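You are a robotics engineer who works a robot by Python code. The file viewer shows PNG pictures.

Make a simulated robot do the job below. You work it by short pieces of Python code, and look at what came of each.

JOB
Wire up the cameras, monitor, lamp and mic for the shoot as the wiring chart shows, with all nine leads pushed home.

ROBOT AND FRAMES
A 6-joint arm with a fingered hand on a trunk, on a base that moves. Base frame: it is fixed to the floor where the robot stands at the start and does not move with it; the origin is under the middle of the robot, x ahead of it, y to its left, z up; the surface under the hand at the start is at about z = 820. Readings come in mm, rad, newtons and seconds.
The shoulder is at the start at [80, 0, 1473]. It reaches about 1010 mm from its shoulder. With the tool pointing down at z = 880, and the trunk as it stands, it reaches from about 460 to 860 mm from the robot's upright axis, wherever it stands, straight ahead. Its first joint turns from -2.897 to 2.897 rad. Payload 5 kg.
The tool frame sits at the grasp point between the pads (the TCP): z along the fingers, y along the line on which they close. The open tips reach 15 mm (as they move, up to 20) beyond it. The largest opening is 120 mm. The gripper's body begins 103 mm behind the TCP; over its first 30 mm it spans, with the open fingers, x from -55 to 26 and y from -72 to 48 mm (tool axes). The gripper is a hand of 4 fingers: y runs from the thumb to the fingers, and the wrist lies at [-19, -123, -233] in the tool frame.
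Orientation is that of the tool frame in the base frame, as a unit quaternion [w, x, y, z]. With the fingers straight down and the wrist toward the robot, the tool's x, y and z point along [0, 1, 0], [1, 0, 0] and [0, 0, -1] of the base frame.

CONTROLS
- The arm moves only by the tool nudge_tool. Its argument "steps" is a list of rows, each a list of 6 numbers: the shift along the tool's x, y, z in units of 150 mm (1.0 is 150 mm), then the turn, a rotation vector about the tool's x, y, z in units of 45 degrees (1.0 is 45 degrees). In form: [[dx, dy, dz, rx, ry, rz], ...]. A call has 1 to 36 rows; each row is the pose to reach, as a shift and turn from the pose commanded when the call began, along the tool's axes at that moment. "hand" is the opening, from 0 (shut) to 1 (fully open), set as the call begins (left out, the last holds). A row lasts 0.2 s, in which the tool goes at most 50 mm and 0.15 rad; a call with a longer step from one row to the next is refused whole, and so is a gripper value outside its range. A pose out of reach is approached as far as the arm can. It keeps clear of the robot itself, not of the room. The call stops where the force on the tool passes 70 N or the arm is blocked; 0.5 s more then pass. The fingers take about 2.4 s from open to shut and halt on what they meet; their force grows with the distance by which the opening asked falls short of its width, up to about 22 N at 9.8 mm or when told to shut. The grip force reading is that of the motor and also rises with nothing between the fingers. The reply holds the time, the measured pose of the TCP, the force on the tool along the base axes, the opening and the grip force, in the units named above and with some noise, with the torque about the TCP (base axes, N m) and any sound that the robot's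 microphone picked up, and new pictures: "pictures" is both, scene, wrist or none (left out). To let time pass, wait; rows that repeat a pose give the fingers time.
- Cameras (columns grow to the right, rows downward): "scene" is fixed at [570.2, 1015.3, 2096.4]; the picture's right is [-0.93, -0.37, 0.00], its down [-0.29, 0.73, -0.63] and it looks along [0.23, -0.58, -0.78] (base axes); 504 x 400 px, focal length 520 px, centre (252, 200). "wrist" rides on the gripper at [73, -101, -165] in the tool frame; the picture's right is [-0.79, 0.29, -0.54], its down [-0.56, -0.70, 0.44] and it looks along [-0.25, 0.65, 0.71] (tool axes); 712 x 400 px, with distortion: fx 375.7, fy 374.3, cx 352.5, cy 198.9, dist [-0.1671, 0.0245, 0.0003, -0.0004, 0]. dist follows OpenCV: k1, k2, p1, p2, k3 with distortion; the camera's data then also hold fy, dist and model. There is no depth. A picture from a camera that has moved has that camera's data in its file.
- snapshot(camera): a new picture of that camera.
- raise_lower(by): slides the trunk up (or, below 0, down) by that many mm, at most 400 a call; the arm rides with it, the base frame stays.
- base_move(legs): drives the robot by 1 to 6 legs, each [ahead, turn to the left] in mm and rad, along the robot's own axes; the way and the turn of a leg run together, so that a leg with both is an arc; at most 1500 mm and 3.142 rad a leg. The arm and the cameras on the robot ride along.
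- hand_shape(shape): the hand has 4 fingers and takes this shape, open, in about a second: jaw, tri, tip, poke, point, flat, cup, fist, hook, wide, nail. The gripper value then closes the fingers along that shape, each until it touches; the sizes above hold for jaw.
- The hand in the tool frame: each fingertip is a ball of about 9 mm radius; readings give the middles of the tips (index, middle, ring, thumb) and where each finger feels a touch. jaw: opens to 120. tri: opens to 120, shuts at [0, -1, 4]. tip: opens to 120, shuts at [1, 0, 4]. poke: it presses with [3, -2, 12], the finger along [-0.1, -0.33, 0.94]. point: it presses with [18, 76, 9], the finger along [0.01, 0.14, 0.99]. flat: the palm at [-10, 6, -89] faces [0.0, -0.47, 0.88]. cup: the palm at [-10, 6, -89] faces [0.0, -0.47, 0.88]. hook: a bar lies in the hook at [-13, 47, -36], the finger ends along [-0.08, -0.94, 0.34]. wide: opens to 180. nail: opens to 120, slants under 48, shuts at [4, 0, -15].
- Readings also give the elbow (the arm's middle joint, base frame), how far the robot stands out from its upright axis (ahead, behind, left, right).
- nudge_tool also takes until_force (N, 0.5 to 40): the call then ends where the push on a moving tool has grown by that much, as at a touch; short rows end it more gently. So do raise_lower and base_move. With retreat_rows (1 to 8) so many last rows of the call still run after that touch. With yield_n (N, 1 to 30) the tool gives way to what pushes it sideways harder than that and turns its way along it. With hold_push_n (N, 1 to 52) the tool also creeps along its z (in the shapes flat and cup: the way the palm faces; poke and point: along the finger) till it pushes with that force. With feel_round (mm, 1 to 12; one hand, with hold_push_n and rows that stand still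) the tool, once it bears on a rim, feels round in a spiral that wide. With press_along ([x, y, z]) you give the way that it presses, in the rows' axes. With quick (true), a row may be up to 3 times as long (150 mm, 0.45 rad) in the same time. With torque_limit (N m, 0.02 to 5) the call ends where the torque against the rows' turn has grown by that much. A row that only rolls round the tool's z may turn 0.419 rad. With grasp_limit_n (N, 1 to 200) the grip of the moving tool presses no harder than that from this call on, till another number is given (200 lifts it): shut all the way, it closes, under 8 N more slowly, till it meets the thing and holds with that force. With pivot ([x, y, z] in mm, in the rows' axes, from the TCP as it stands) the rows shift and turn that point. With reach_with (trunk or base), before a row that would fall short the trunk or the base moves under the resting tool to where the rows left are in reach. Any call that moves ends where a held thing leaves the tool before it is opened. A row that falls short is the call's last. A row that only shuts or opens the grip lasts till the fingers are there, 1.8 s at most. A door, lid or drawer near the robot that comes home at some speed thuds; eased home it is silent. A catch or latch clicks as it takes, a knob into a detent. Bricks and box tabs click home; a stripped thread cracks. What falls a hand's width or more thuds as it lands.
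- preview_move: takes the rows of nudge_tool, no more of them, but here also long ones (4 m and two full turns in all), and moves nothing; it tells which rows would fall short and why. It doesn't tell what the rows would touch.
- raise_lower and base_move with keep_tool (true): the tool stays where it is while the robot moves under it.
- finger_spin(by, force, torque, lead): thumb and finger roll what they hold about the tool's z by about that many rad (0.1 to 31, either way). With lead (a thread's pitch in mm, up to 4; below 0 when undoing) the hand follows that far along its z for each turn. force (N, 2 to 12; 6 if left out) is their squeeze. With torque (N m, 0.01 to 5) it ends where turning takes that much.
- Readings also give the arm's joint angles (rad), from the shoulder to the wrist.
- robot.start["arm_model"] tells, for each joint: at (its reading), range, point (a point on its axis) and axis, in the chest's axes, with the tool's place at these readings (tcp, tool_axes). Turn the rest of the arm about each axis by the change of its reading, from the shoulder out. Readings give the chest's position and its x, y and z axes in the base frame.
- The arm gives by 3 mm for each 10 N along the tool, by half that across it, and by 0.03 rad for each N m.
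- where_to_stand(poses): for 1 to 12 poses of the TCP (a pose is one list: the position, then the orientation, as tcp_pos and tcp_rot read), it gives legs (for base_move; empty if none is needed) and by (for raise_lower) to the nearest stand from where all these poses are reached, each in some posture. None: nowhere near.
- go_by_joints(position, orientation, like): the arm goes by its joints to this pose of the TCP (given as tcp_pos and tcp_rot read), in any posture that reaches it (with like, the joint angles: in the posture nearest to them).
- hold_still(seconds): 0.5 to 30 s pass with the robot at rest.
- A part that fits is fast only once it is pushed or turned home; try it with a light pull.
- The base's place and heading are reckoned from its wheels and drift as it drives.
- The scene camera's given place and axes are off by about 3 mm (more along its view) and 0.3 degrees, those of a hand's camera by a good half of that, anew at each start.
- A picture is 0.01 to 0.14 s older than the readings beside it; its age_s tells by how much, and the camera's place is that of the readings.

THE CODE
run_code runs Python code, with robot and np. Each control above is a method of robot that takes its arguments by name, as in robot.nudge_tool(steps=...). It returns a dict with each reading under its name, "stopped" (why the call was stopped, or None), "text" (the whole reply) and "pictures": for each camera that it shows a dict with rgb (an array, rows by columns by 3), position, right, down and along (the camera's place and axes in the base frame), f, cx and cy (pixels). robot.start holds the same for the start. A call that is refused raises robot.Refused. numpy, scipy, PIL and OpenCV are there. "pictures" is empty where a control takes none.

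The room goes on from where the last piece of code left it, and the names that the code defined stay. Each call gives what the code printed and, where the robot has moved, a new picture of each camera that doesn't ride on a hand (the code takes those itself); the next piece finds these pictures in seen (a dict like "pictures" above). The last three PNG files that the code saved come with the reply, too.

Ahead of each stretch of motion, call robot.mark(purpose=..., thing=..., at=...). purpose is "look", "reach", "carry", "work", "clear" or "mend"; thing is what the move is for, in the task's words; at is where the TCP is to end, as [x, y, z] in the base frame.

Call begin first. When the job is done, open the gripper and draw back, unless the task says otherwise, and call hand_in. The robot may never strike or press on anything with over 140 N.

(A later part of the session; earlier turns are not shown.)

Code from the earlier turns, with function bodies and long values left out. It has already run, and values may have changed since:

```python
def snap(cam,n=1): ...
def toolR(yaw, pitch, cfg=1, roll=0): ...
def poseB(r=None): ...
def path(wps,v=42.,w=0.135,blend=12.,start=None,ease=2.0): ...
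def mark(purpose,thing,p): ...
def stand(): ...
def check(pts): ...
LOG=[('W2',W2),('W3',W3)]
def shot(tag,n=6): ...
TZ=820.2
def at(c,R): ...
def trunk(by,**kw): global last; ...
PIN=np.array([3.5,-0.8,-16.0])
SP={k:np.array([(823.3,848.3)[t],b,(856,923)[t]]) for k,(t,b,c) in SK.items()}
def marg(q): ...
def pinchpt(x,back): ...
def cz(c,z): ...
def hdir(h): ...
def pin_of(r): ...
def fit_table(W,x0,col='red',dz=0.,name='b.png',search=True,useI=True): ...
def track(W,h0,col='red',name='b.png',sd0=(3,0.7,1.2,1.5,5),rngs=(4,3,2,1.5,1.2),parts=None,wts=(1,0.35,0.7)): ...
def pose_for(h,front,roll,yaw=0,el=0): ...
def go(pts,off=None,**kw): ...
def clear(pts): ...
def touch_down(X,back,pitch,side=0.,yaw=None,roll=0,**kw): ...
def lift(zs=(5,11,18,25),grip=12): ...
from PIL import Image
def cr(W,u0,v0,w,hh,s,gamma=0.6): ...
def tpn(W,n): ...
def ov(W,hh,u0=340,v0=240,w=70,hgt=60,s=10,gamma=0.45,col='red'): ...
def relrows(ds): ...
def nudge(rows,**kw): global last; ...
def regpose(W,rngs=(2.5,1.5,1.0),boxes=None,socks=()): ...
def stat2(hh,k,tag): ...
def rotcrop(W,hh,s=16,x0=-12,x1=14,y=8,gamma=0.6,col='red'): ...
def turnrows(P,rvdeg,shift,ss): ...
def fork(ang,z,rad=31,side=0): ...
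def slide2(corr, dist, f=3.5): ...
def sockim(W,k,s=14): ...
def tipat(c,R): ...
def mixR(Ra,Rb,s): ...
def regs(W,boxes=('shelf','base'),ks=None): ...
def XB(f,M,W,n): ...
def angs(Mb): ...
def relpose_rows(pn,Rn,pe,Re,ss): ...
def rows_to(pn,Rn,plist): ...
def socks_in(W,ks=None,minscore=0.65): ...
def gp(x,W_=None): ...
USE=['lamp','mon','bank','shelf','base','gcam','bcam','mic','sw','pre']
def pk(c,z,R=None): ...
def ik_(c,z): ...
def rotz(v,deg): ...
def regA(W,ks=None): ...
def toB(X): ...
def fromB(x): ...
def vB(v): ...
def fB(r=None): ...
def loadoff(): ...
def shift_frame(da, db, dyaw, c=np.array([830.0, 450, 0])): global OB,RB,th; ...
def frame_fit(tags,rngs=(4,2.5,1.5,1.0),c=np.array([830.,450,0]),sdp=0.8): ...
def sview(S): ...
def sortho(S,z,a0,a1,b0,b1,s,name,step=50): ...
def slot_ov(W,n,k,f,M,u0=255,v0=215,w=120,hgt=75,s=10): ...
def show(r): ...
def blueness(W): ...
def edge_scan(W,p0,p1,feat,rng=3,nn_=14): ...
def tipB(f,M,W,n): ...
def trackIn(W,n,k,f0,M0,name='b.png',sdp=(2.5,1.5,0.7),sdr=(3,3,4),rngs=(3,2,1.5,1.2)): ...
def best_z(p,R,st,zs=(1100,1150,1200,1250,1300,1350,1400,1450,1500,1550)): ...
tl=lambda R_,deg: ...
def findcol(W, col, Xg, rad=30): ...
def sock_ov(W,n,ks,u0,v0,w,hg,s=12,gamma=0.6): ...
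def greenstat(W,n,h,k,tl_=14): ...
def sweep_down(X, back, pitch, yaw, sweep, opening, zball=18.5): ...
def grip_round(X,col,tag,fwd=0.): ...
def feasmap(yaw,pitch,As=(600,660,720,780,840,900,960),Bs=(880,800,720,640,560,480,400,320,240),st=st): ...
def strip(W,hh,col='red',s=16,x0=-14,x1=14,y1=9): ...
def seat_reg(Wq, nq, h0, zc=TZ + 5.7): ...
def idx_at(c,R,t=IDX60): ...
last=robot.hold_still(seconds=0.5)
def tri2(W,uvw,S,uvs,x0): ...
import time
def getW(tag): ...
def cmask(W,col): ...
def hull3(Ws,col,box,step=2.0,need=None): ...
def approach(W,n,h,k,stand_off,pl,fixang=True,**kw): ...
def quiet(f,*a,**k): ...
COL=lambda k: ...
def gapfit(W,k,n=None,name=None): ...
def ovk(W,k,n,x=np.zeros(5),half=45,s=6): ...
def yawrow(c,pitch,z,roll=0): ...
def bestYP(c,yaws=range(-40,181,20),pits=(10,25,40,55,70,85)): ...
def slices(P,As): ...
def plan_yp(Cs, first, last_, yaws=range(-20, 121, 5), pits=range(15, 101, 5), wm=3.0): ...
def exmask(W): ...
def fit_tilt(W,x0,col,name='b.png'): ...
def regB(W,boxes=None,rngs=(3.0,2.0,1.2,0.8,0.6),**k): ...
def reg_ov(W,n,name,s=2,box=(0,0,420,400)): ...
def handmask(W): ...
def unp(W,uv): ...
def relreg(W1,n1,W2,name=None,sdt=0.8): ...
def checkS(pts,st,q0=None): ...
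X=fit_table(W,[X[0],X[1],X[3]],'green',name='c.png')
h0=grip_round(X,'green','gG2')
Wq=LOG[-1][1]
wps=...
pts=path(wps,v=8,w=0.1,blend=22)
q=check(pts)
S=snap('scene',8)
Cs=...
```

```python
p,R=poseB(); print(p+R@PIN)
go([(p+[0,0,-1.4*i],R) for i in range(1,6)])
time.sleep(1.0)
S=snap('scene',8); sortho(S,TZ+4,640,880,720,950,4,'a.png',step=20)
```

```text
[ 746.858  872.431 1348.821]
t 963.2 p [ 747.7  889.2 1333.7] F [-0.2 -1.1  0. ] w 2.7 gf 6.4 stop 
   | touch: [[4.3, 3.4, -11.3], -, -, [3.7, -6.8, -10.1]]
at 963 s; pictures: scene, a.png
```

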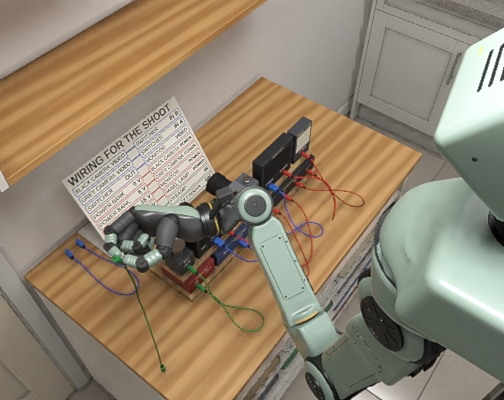

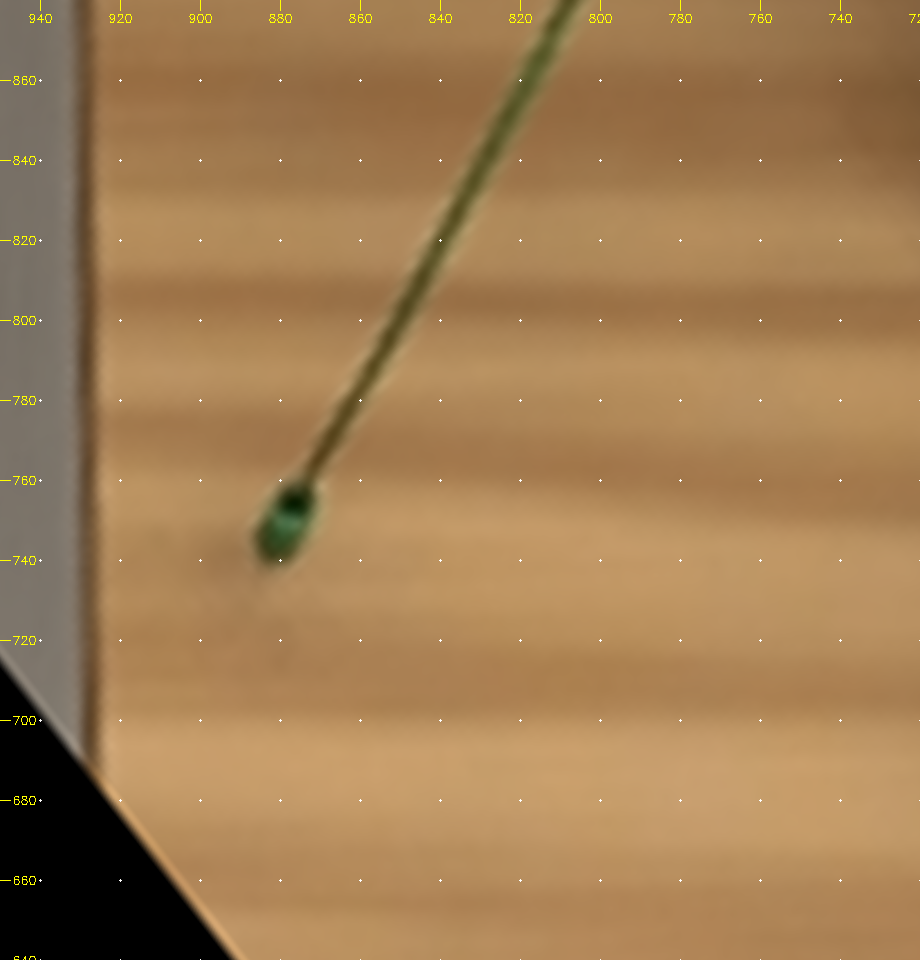

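```python
wps=[at([742,825,1327],toolR(85,84)),at([736,775,1298],toolR(75,79)),at([724,705,1243],toolR(60,69)),at([712,628,1187],toolR(45,54)),at([706,565,1108],toolR(25,35))]
pts=path(wps,v=17,w=0.1,blend=14); q=check(pts); print(min(marg(x) for x in q))
go(pts)
S=snap('scene',8); Image.fromarray(S['rgb'][220:400,120:300]).resize((1080,1080),Image.LANCZOS).save('a.png')
W=shot('layG2',8); hq=track(W,h0,'green')
```

```text
n 26 qmin [ 0.37 -0.22  2.15  0.1  -1.44  0.45] qmax [ 0.79  0.08  2.32  1.38 -1.19  0.74] nan 0 maxstep 0.11
0.24536234654605815
t 969.0 p [ 710.6  567.4 1093.8] F [ 0.2 -0.4  0.1] w 2.7 gf 7.1 stop 
   | touch: [[3.8, 2.1, -10.1], -, -, [2.9, -7.6, -10.1]]
held [22.2 -4.5 -4.7 -2.  19.5] res 0.2 | back 19.9 axis-pin [-1.4 -2.8  3.5] | bench [ 722.7  578.1 1110.3   27.1   15.4]
at 969 s; pictures: scene, a.png, b.png
```

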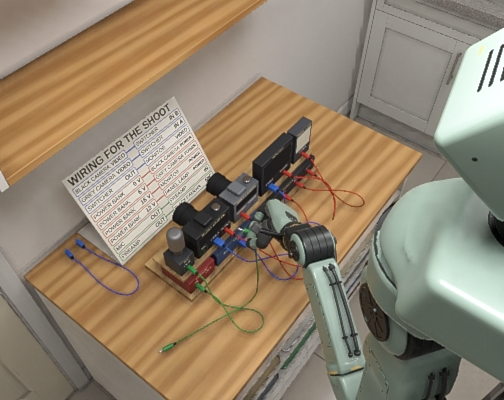

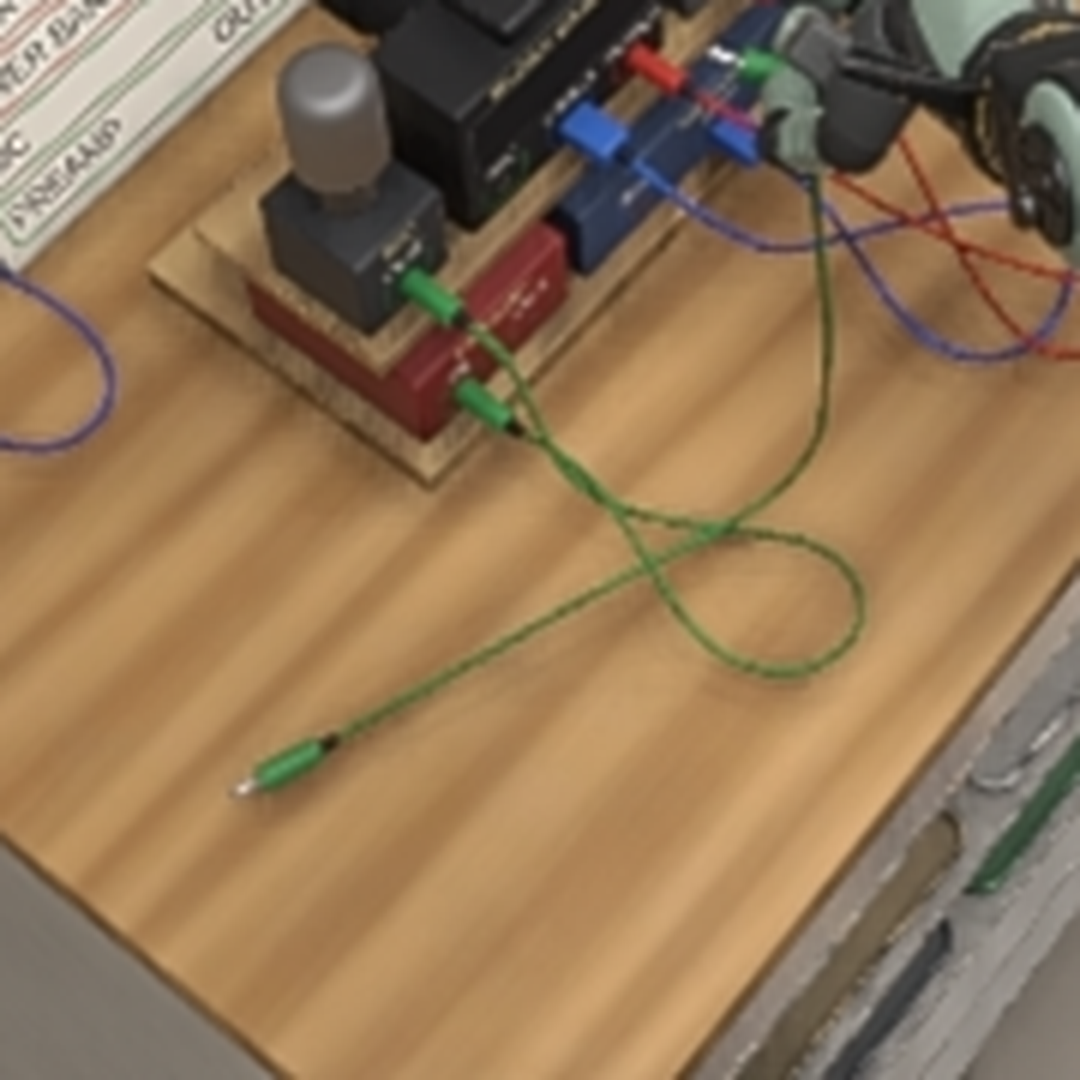

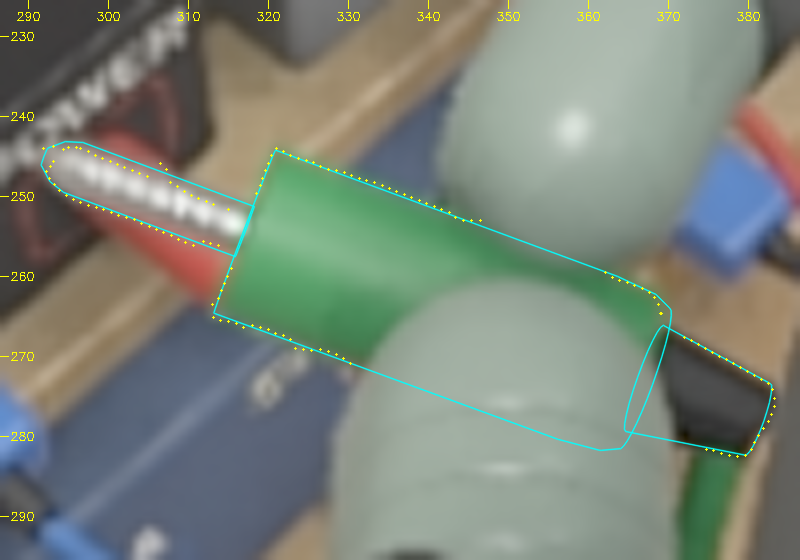

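```python
Rs=toolR(-4,19)
pts=path([at([682,522,1040],toolR(12,26))],v=17,w=0.1,blend=10); check(pts)
stL=tuple(stand()[:3])+(1446,)
st2=(pts[-1][0]-[0,0,110],pts[-1][1]); cs=np.array([765,588,TZ+6])
pts2=path([at([700,535,895],toolR(6,22)),at([750,580,868],Rs),at(cz(cs,TZ+26),Rs)],v=16,w=0.1,blend=9,start=st2); checkS([st2]+pts2,stL,q0=check(pts)[-1]); clear(pts2)
go(pts); trunk(-110)
S=snap('scene',6); Image.fromarray(S['rgb'][220:400,120:300]).resize((900,900),Image.LANCZOS).save('a.png')
pts2=path([at([700,535,895],toolR(6,22)),at([750,580,868],Rs),at(cz(cs,TZ+26),Rs)],v=16,w=0.1,blend=9)
go(pts2)
S=snap('scene',6); Image.fromarray(S['rgb'][220:400,120:300]).resize((900,900),Image.LANCZOS).save('b.png')
W=shot('preG2',8); Image.fromarray(W['rgb']).save('c.png')
```

```text
n 7 qmin [ 0.58 -0.22  2.11 -0.21 -1.19  0.76] qmax [ 0.62 -0.22  2.26  0.08 -1.15  0.96] nan 0 maxstep 0.05
n 7 qmin [ 0.58 -0.22  2.11 -0.21 -1.19  0.76] qmax [ 0.62 -0.22  2.26  0.08 -1.15  0.96] nan 0 maxstep 0.05
n 11 nan 0 minmarg 0.45 at 0 q2min -0.21 maxstep 0.09
clearance cam, wrist, body [ 43. 122.  76.] at rows [9 9 9]
t 971.0 p [ 686.9  521.6 1025. ] F [-0.7 -0.3  0.4] w 2.7 gf 6.8 stop 
   | touch: [[4.5, 2.7, -8.8], -, -, [3.0, -7.1, -9.6]]
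t 972.9 p [686.5 521.8 915.3] F [ 1.2 -0.3 -1. ] w 2.7 gf 7.0 stop 
   | touch: [[3.9, 3.2, -10.0], -, -, [3.1, -7.0, -9.9]]
t 976.6 p [768.7 585.2 829.9] F [-0.2 -0.3 -1. ] w 2.3 gf 7.4 stop 
   | touch: [[3.4, 2.7, -8.8], -, -, [3.2, -7.2, -10.0]]
at 977 s; pictures: scene, a.png, b.png, c.png
```

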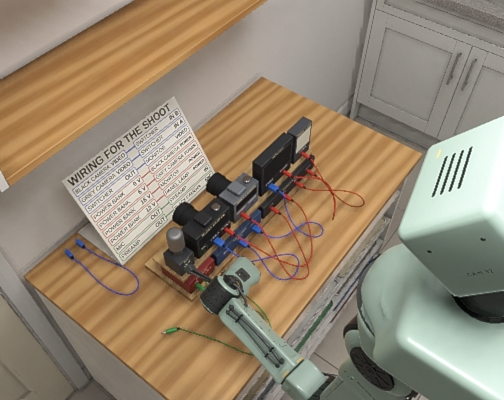

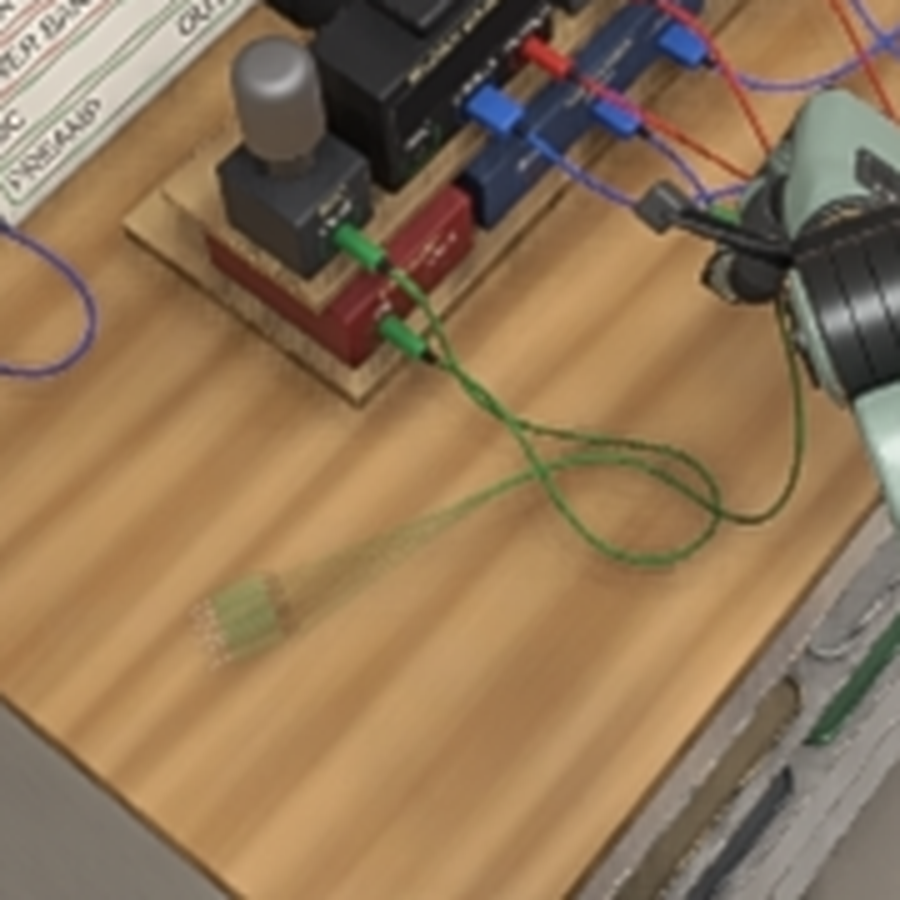

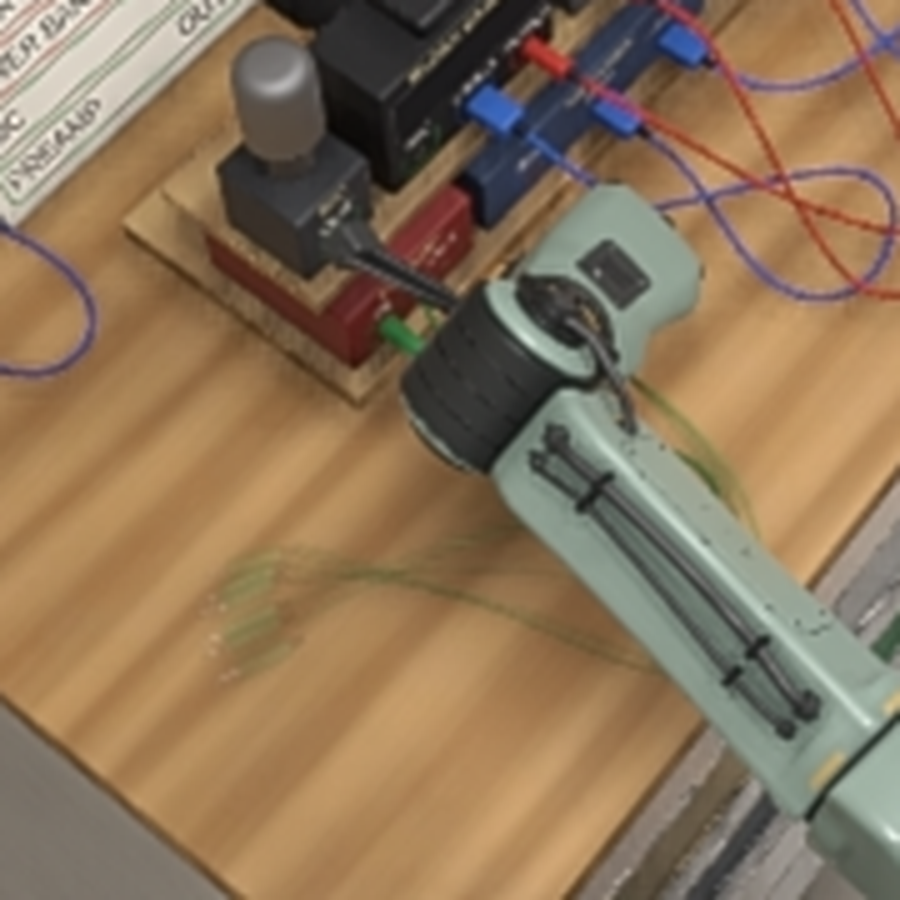

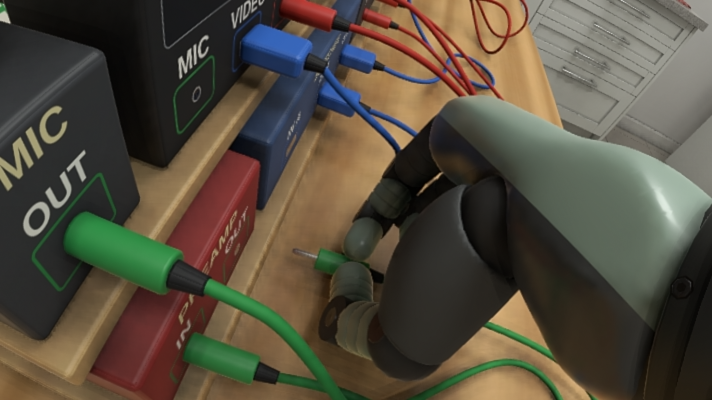

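```python
S=snap('scene',10); sortho(S,TZ+4,550,880,500,940,2.5,'a.png')
W=shot('preG2b',10); n=regA(W); hq=track(W,hq,'green',sd0=(3,0.7,1.2,3,6))
```

```text
reg [-0.8  0.9  0.6 -0.   3.2  1.4] sd [0.05 0.07 0.1 ] 0.19 252 [('BC_MIC', [0.5, -0.7])]
held [21.  -5.5 -3.1 -2.2 23.6] res 0.18 | back 21.0 axis-pin [-1.6 -3.1  3.5] | bench [787.9 589.4 839.6  -1.7  -4.6]
at 977 s; pictures: a.png, b.png
```

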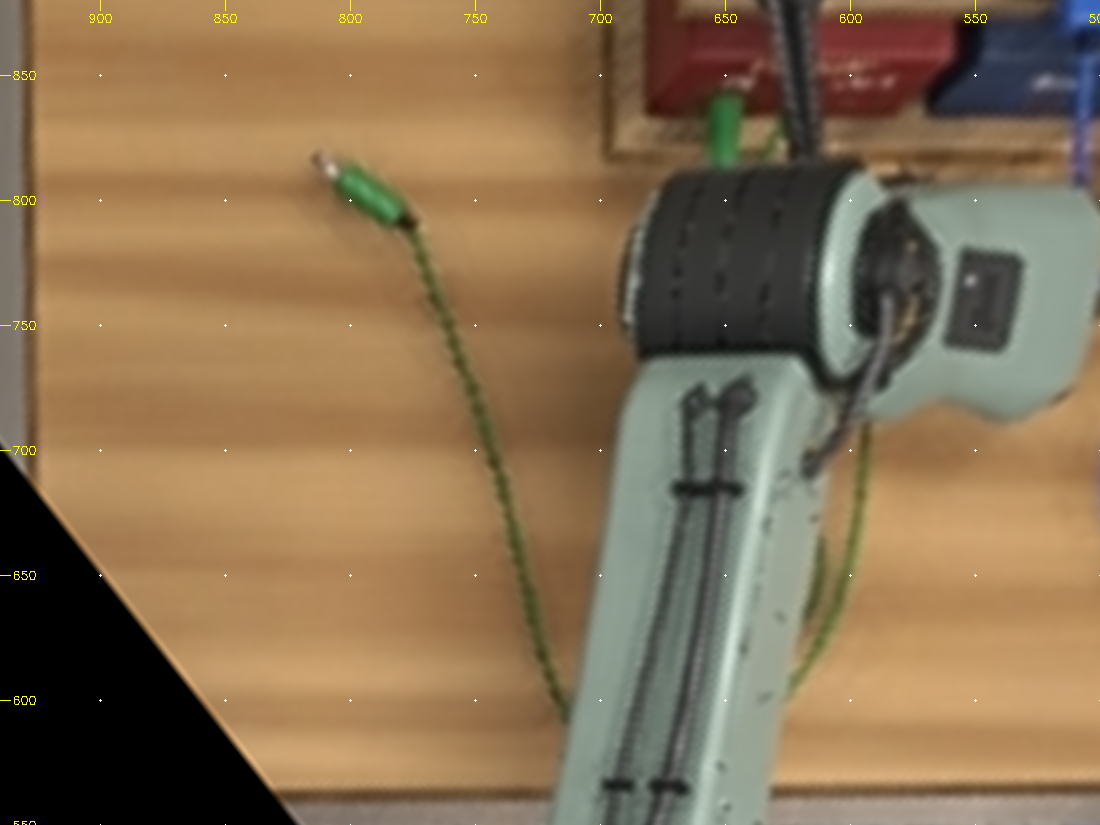

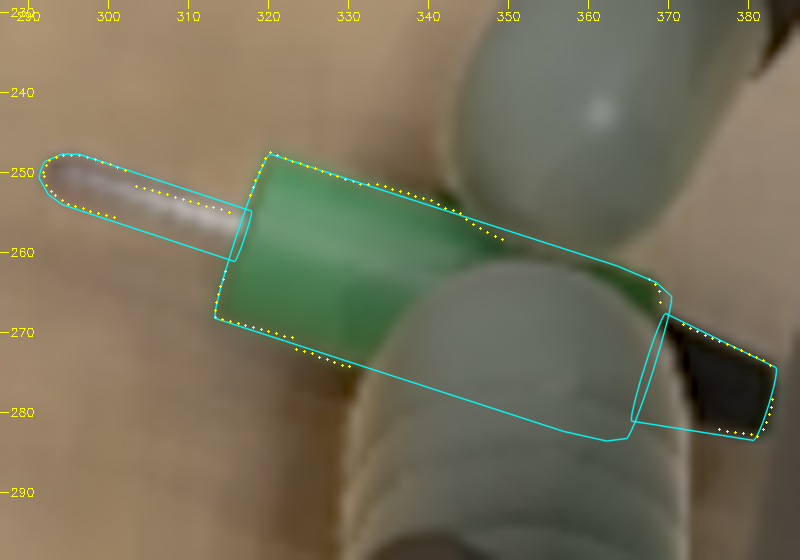

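```python
p,R=poseB(); c0=p+R@PIN
mark('mend','green lead (re-seat the plug in the pinch)',at(cs,Rs)[0])
pts=path([at([c0[0]+3,c0[1],TZ+6],toolR(-4,22))],v=4.5,w=0.07,blend=4)
go(pts,until_force=2.5)
p,R=poseB(); c0=p+R@PIN; print(c0)
c1=c0+[1.5,1,0]
pts=[at(c0,R)]+path([at(c1,toolR(-5,25))],v=5,w=0.05,blend=3)+path([at(cz(c1,TZ+6),toolR(-5,25))],v=2.5,w=0.07,blend=3,start=at(c1,toolR(-5,25)))
go(pts,hand=14/120,until_force=2.5)
W=shot('reseatG',10); Image.fromarray(cr(W,260,190,180,130,6,0.5)).save('a.png')
p,R=poseB(); pin=p+R@pin_of(last)
X=fit_table(W,[pin[0]+20,pin[1],-1],'green')
print([(p+R@np.array(last['fingertips'][i])-[0,0,TZ]).round(1) for i in (0,3)])
```

```text
t 978.8 p [770.3 586.4 817.8] F [ 0.2 -0.1  0.8] w 2.3 gf 8.3 stop stopped in row 5: the force on the
   | touch: [[1.7, 3.8, -8.1], -, -, [1.8, -7.9, -9.2]]
[767.791 587.401 833.982]
t 981.5 p [772.8 586.  815.6] F [ 0.6 -0.8  0.6] w 13.8 gf 0.1 stop stopped in row 7: the force on the
   | touch: [-, -, -, [-2.7, -16.5, -7.2]]
table [789.8 581.  825.7 -11.9   0. ] res 0.17 n 136
[array([768.6, 570.2,   9.7]), array([769.4, 603.4,  12.1])]
at 981 s; pictures: scene, a.png, b.png
```

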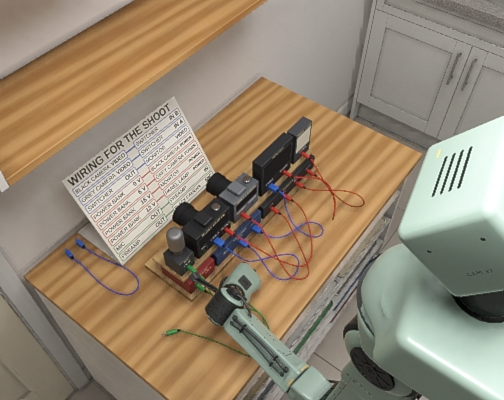

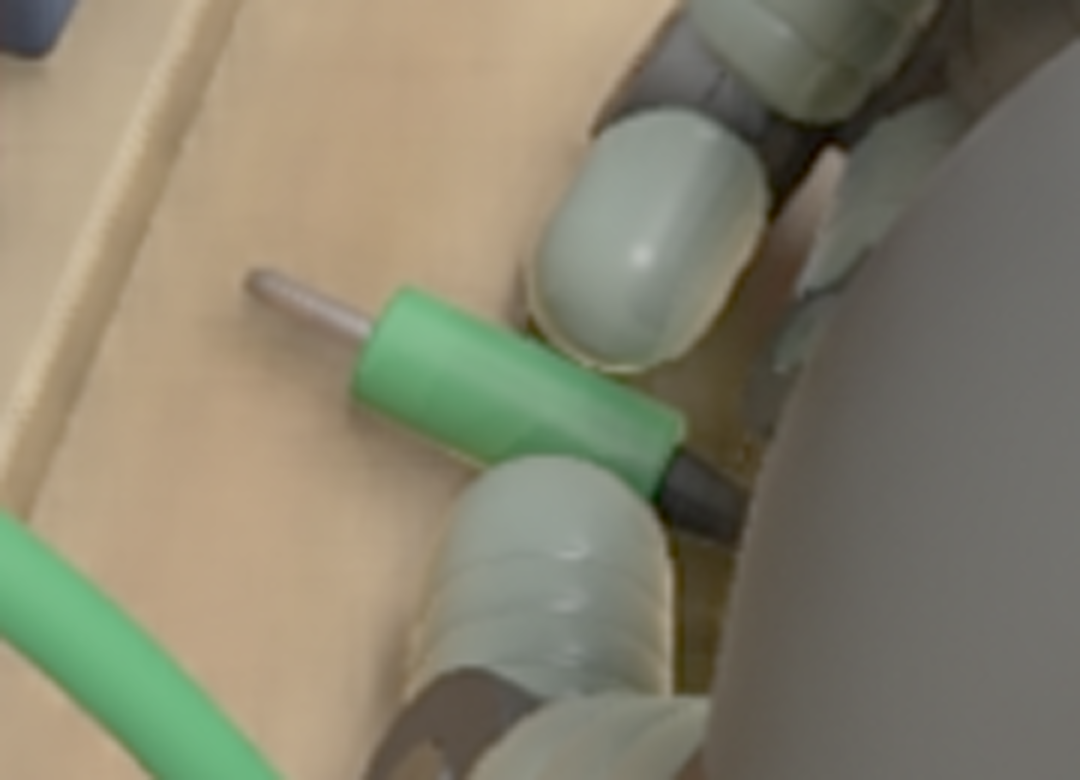

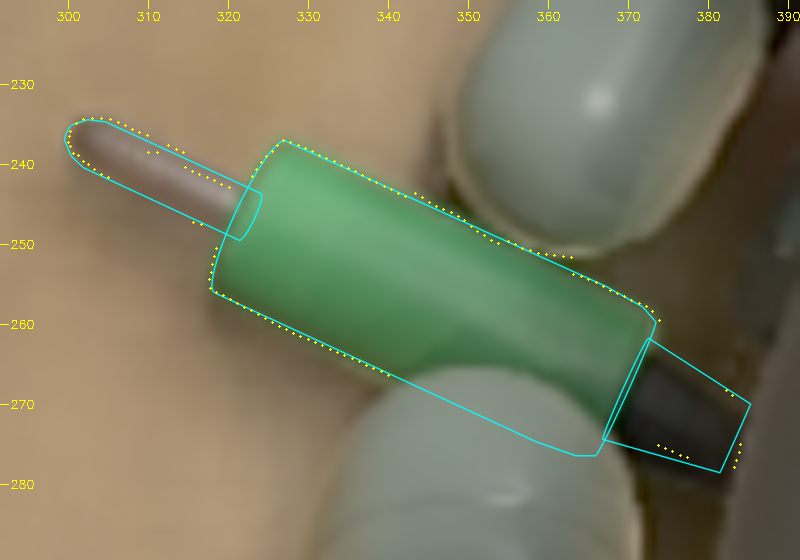

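```python
p,R=poseB(); c0=p+R@PIN; pin=p+R@pin_of(last); tgt=pinchpt(X,20); d=tgt-pin; d[2]=0
Rn=toolR(X[3]-4.5,25)
pts=path([at(c0+d+[0,0,0.5],Rn)],v=5,w=0.06,blend=3); clear(pts)
go(pts)
h0=grip_round(X,'green','gG2b')
Wq=LOG[-1][1]; nq=regA(Wq); h1=seat_reg(Wq,nq,h0,zc=TZ+5.7); pin=pin_of(last); s=(pin-h1[:3])@hdir(h1); print(h1.round(1),(h1[:3]+s*hdir(h1)-pin).round(1))
```

```text
clearance cam, wrist, body [ 33. 110.  66.] at rows [3 3 3]
t 982.6 p [771.7 584.2 815.8] F [-0.4 -0.2  0.5] w 14.2 gf 0.0 stop 
t 984.1 p [773.3 584.6 814.6] F [-0.9  0.   3.2] w 6.3 gf 5.1 stop 
   | mean F [-0.5 -0.3  2.4]
   | touch: [[4.0, 4.1, -13.0], -, -, [1.4, -6.2, -14.5]]
t 985.0 p [773.3 584.9 814.7] F [ 0.8 -0.4  3.1] w 5.2 gf 15.0 stop 
   | mean F [-0.4  0.3  3.2]
   | touch: [[4.4, 4.1, -11.2], -, -, [4.7, -7.1, -11.1]]
table [790.4 582.3 826.2 -11.4   0. ] res 0.17 n 115
h [20.4 -2.4 -3.2 -4.8 24.8] back 20.6 axis-pin [-2.1 -0.6  4.4]
reg [-0.7  0.9 -0.9 -2.8  3.   0.8] sd [0.06 0.18 0.11] 0.22 206 [('BC_MIC', [0.3, -0.6])]
[20.6 -2.8 -3.9 -4.8 24.6] [-1.8 -1.   3.8]
at 985 s; pictures: scene, b.png, a.png
```

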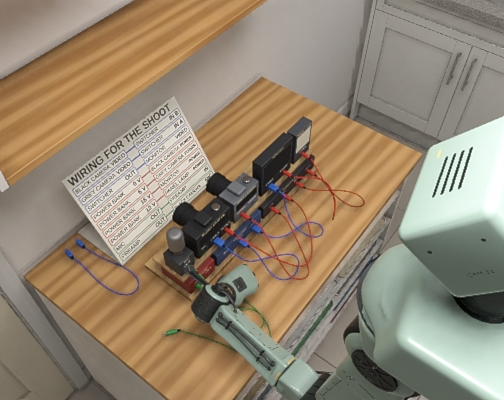

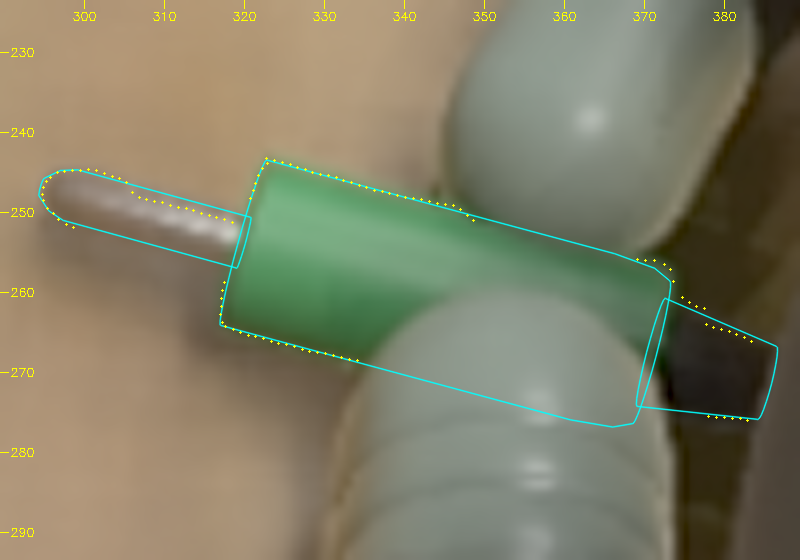

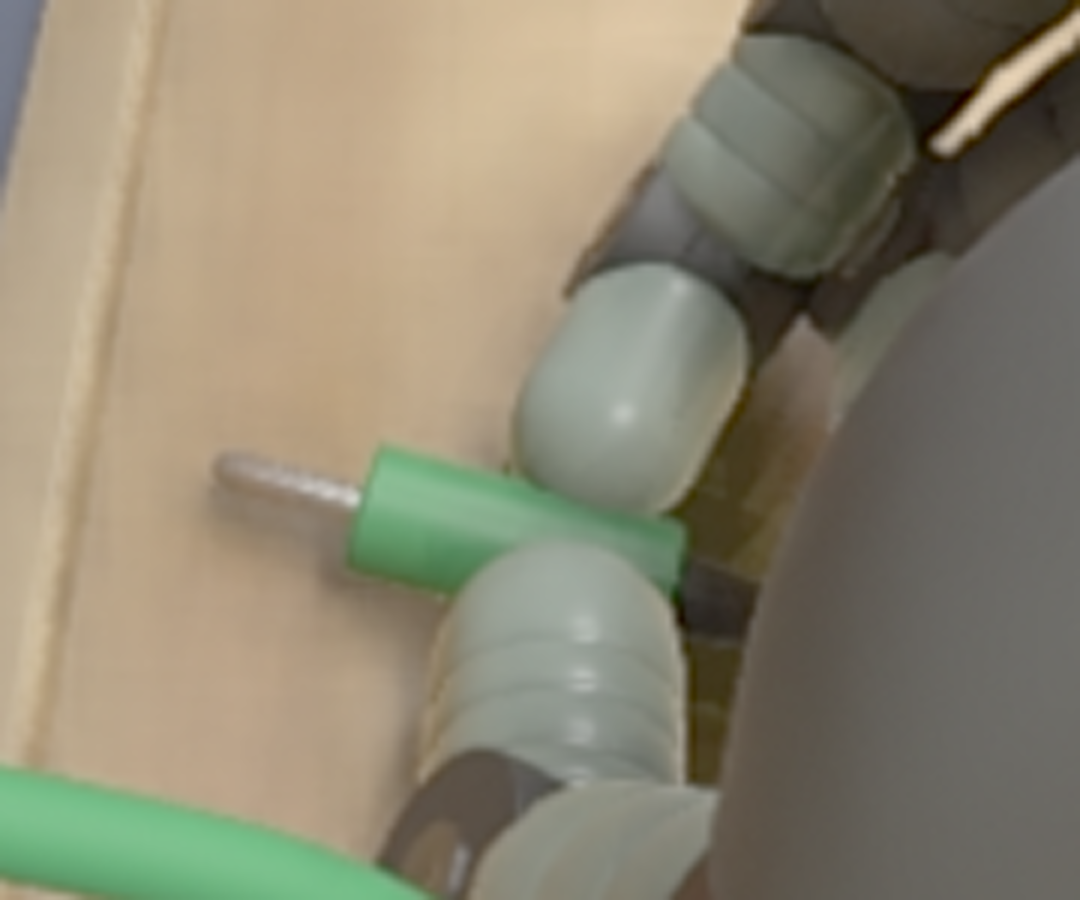

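```python
k='PRE_OUT'; h0=(h0+h1)/2
pf,Rf=pose_for(h0,SP[k]+[-30,0,2.0],11)
up=lift((5,11))
pts=up+path([(pf+[-6,-10,-2],Rf),(pf,Rf)],v=7,w=0.06,blend=5,start=up[-1]); check(pts); clear(pts)
mark('carry','green lead to preamp out',pf)
go(pts,grasp_limit_n=15,hand=0)
W=shot('aPO',12); Image.fromarray(W['rgb']).save('c.png')
n=regA(W); h=track(W,h0,'green'); e=greenstat(W,n,h,k,14)
Image.fromarray(sock_ov(W,n,[k],240,200,140,100,8)).save('a.png')
```

```text
n 9 qmin [ 0.1  -0.01  1.59 -0.72 -1.41  1.63] qmax [ 0.22  0.04  1.78 -0.43 -1.37  1.96] nan 0 maxstep 0.07
clearance cam, wrist, body [ 34. 110.  68.] at rows [0 0 0]
t 987.3 p [777.9 611.2 843.7] F [-0.3  0.4  0.5] w 4.8 gf 14.8 stop 
   | touch: [[3.4, 4.1, -10.5], -, -, [4.8, -6.5, -11.4]]
reg [-1.6  1.2 -1.2  5.5  8.8  3.7] sd [0.05 0.05 0.1 ] 0.31 313 [('BC_MIC', [0.7, -1.2])]
held [20.4 -2.1 -3.2 -3.4 23.8] res 0.08 | back 20.5 axis-pin [-2.1 -0.8  4.7] | bench [795.2 609.6 855.   -1.7   0.5]
front [-30.15   1.02  -2.96] tip [-16.16   0.66  -2.95] [-1.5  0. ]
at 987 s; pictures: scene, c.png, b.png, a.png
```

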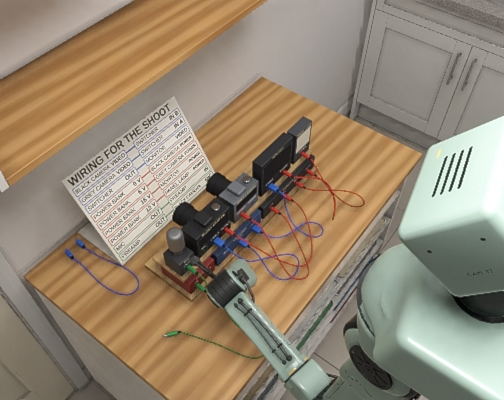

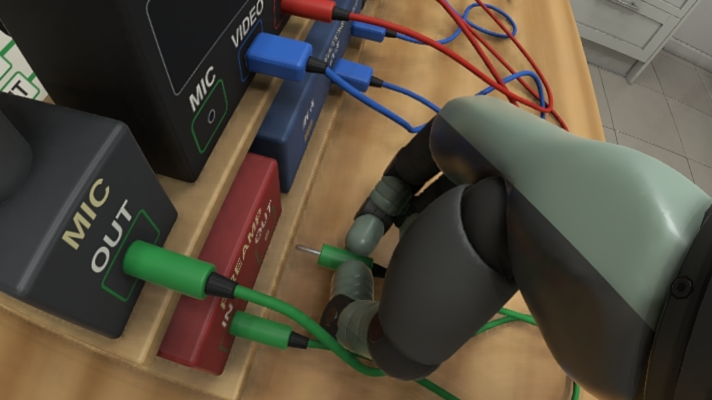

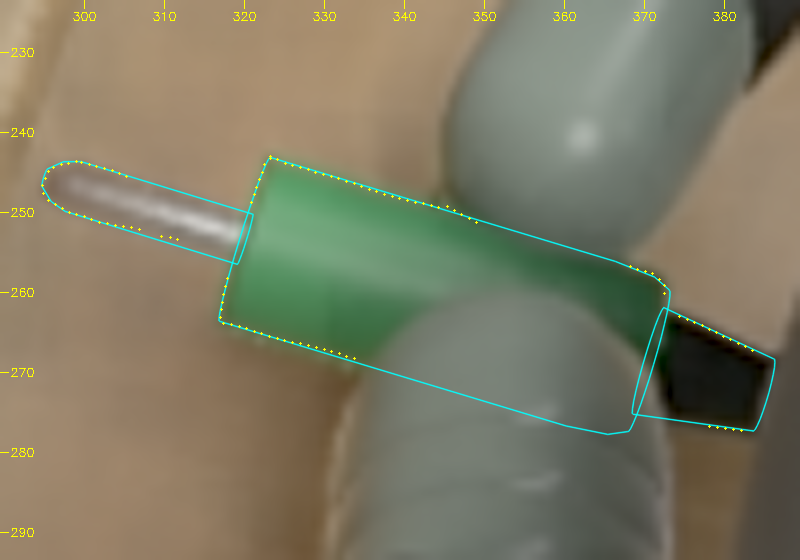

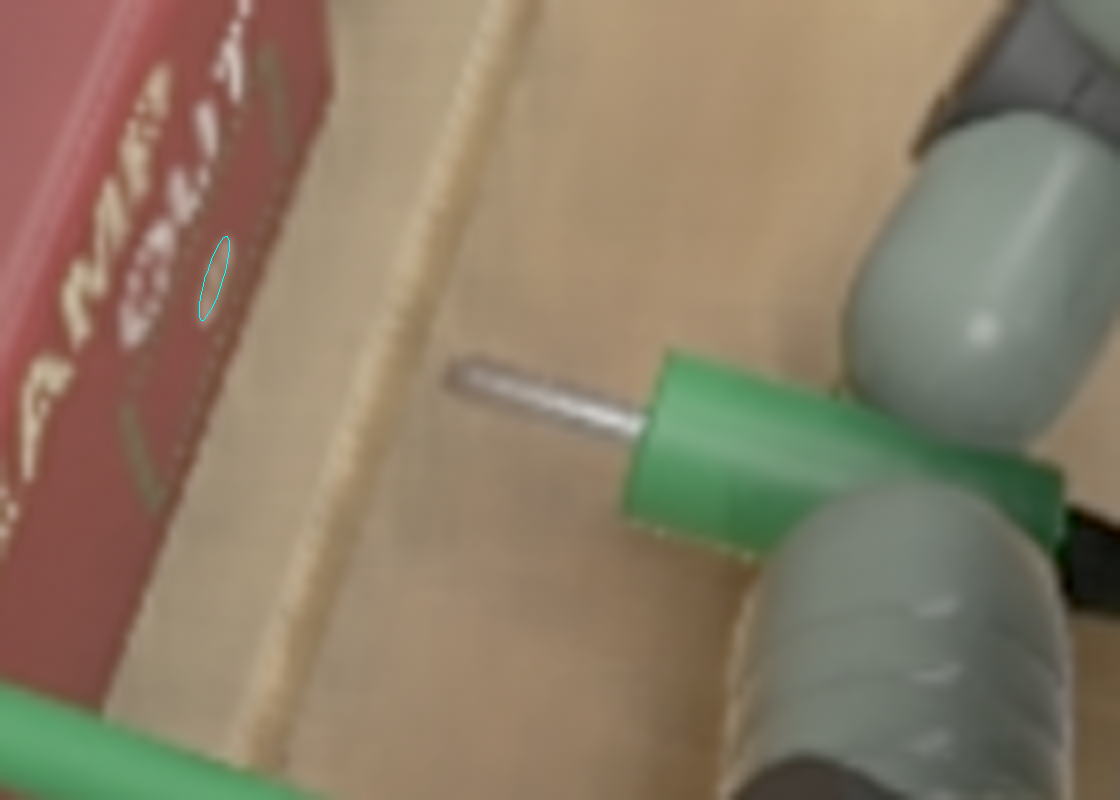

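```python
for bx in (USE,['pre','sw','shelf','base'],['pre','sw','shelf','base','mic'],['pre','sw','shelf','base','bcam']):
    n_,sd,md,cnt=regB(W,bx,rngs=(2.0,1.2,0.8)); print(bx if bx is not USE else 'all',n_.round(1),sd[:3].round(2),round(md,2),cnt,end=' | '); greenstat(W,n_,h,k,14)
for t in ('preG2b','gG2b'):
    A_=getW(t); n1_=regB(A_,['pre','sw','shelf','base','mic'],rngs=(2.0,1.2,0.8))[0]; print(n1_.round(1),quiet(regA,A_).round(1))
    try: n_=relreg(A_,n1_,W); greenstat(W,n_,h,k,14)
    except Exception as e: print('fail',e)
n_=regB(W,['pre','sw','shelf','base'],rngs=(2.0,1.2,0.8))[0]
reg_ov(W,n_,'a.png',3)
Image.fromarray(np.hstack([ovk(W,k_,n_,half=60,s=4)[:330,:400] for k_ in ('PRE_IN','MIC_OUT','BC_VID')])).save('b.png')
```

```text
all [-1.6  1.2 -1.2  5.5  8.9  3.7] [0.05 0.05 0.1 ] 0.31 311 | front [-30.15   1.02  -2.97] tip [-16.15   0.66  -2.97] [-1.5  0. ]
['pre', 'sw', 'shelf', 'base'] [-1.5  1.1 -1.4  8.2  4.1  2.6] [0.06 0.07 0.29] 0.31 157 | front [-30.14   0.86  -3.11] tip [-16.14   0.48  -3.04] [-1.6  0.3]
['pre', 'sw', 'shelf', 'base', 'mic'] [-1.5  1.3 -1.5  6.2  7.6  3.1] [0.05 0.06 0.14] 0.4 267 | front [-30.1    1.11  -3.25] tip [-16.11   0.74  -3.23] [-1.5  0.1]
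['pre', 'sw', 'shelf', 'base', 'bcam'] [-1.5  1.  -1.1  5.3  8.   2.7] [0.05 0.07 0.14] 0.24 204 | front [-30.12   0.81  -2.88] tip [-16.12   0.44  -2.86] [-1.6  0.1]
[-0.8  1.   0.5  0.7  3.3  1.1] [-0.8  0.9  0.6 -0.   3.2  1.4]
rel [-1.   1.9 -2.3  3.4  2.1  2. ] sd [0.42 0.93 1.74 5.88 3.54 0.89] med px 0.25 pts 15 inl 8
front [-29.67   1.76  -3.98] tip [-15.67   1.37  -3.88] [-1.6  0.4]
[-0.7  0.9 -1.  -2.1  3.5  0.9] [-0.7  0.9 -0.9 -2.8  3.   0.8]
rel [-0.8  0.1 -2.  -0.3  3.4 -6.6] sd [0.38 1.15 1.38 5.75 1.64 4.79] med px 0.07 pts 7 inl 5
front [-29.43  -0.12  -3.7 ] tip [-15.43  -0.63  -3.62] [-2.1  0.3]
at 987 s; pictures: a.png, b.png
```

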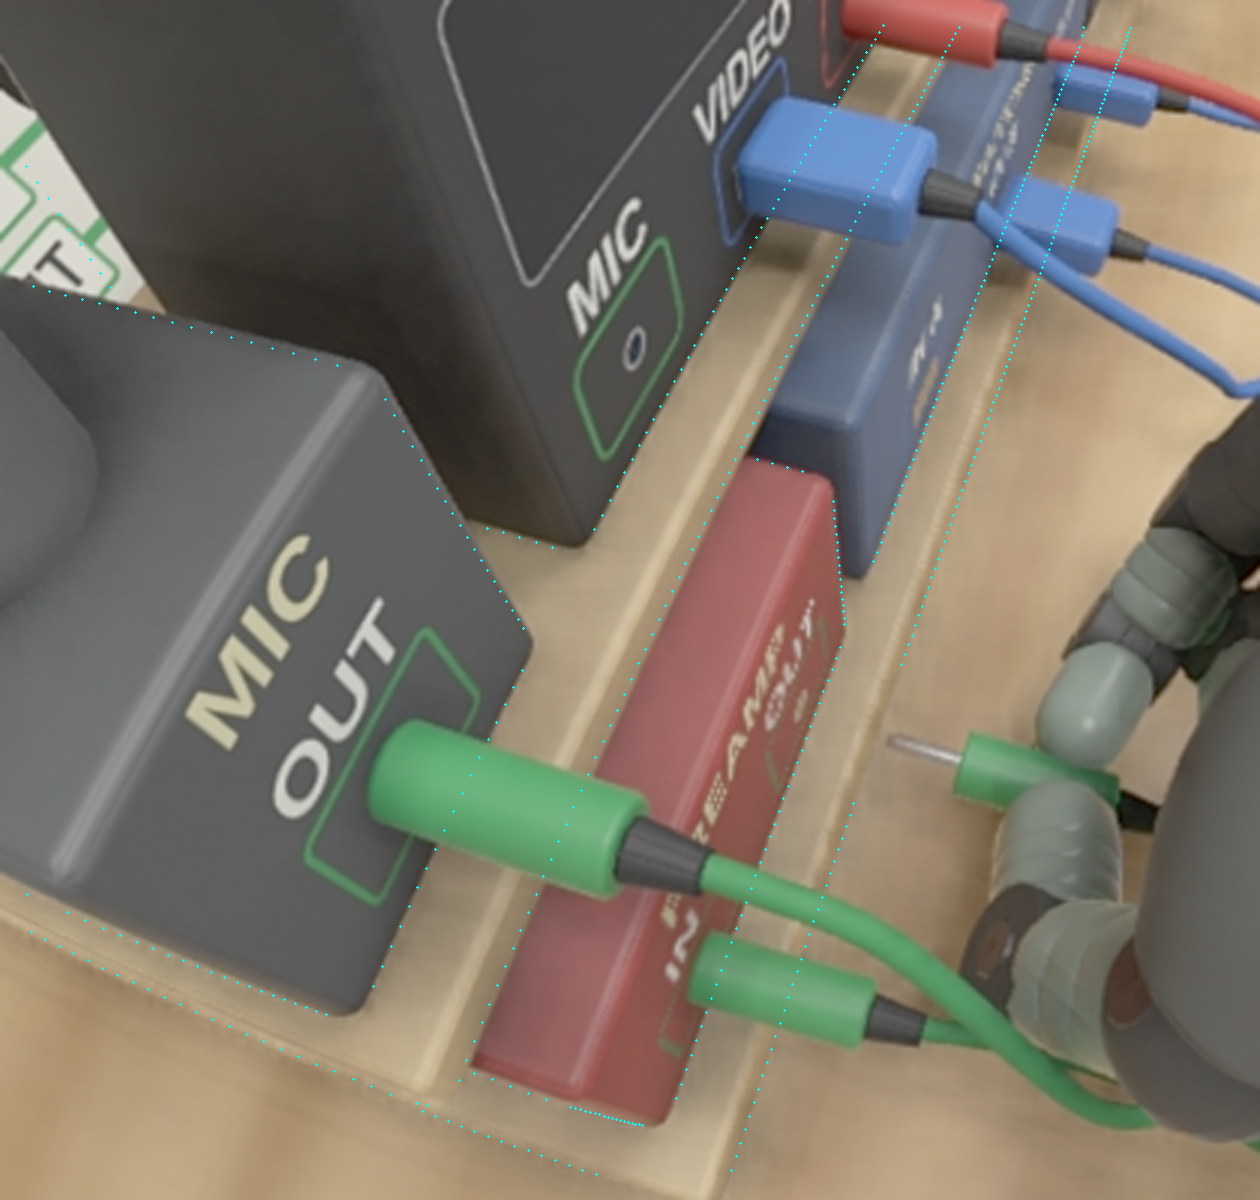

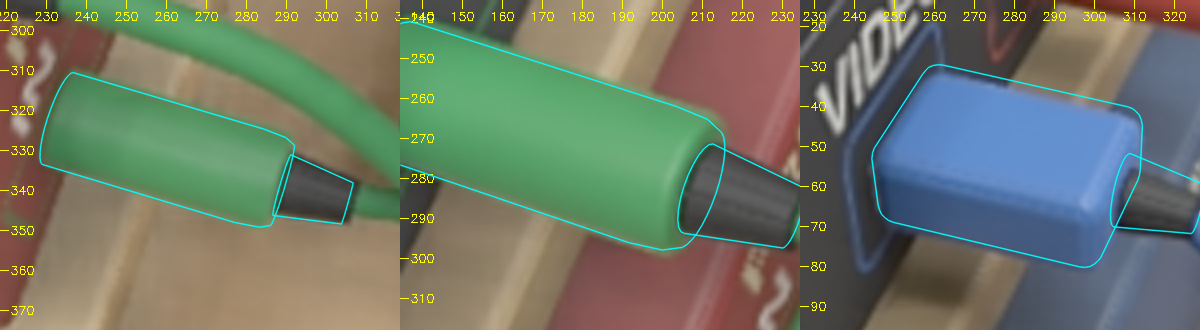

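```python
Wa=W; na=n.copy()
approach(W,n,h,k,4.0,14,fixang=True,hand=0,grasp_limit_n=15,until_force=4)
W=shot('bPO',12)
n=regA(W); h=track(W,h,'green'); e=greenstat(W,n,h,k,14)
n2=relreg(Wa,na,W); greenstat(W,n2,h,k,14)
Image.fromarray(sock_ov(W,n,[k],260,210,80,60,13)).save('a.png')
```

```text
move [12.1 -1.5  3. ]
t 988.6 p [788.7 609.5 848.6] F [-0.8 -0.1  0.7] w 3.3 gf 15.2 stop 
   | touch: [[5.7, 4.0, -11.0], -, -, [4.7, -8.0, -10.7]]
reg [-0.6  0.8 -2.2  3.   6.7  2.4] sd [0.05 0.05 0.1 ] 0.31 304 [('BC_MIC', [0.7, -1.1])]
held [20.1 -2.7 -2.6 -3.8 24.9] res 0.1 | back 19.8 axis-pin [-2.1 -0.8  4.5] | bench [806.2 609.1 859.3   0.2  -0.5]
front [-18.27   0.21   0.38] tip [-4.27  0.29  0.16] [ 0.3 -0.9]
rel [-1.6  1.3 -2.5  6.   7.2  1.4] sd [0.4  0.16 0.21 0.61 0.8  2.37] med px 0.162 pts 83 inl 62
front [-19.26   0.61   0.02] tip [-5.26  0.67 -0.21] [ 0.3 -0.9]
at 989 s; pictures: scene, b.png, a.png
```

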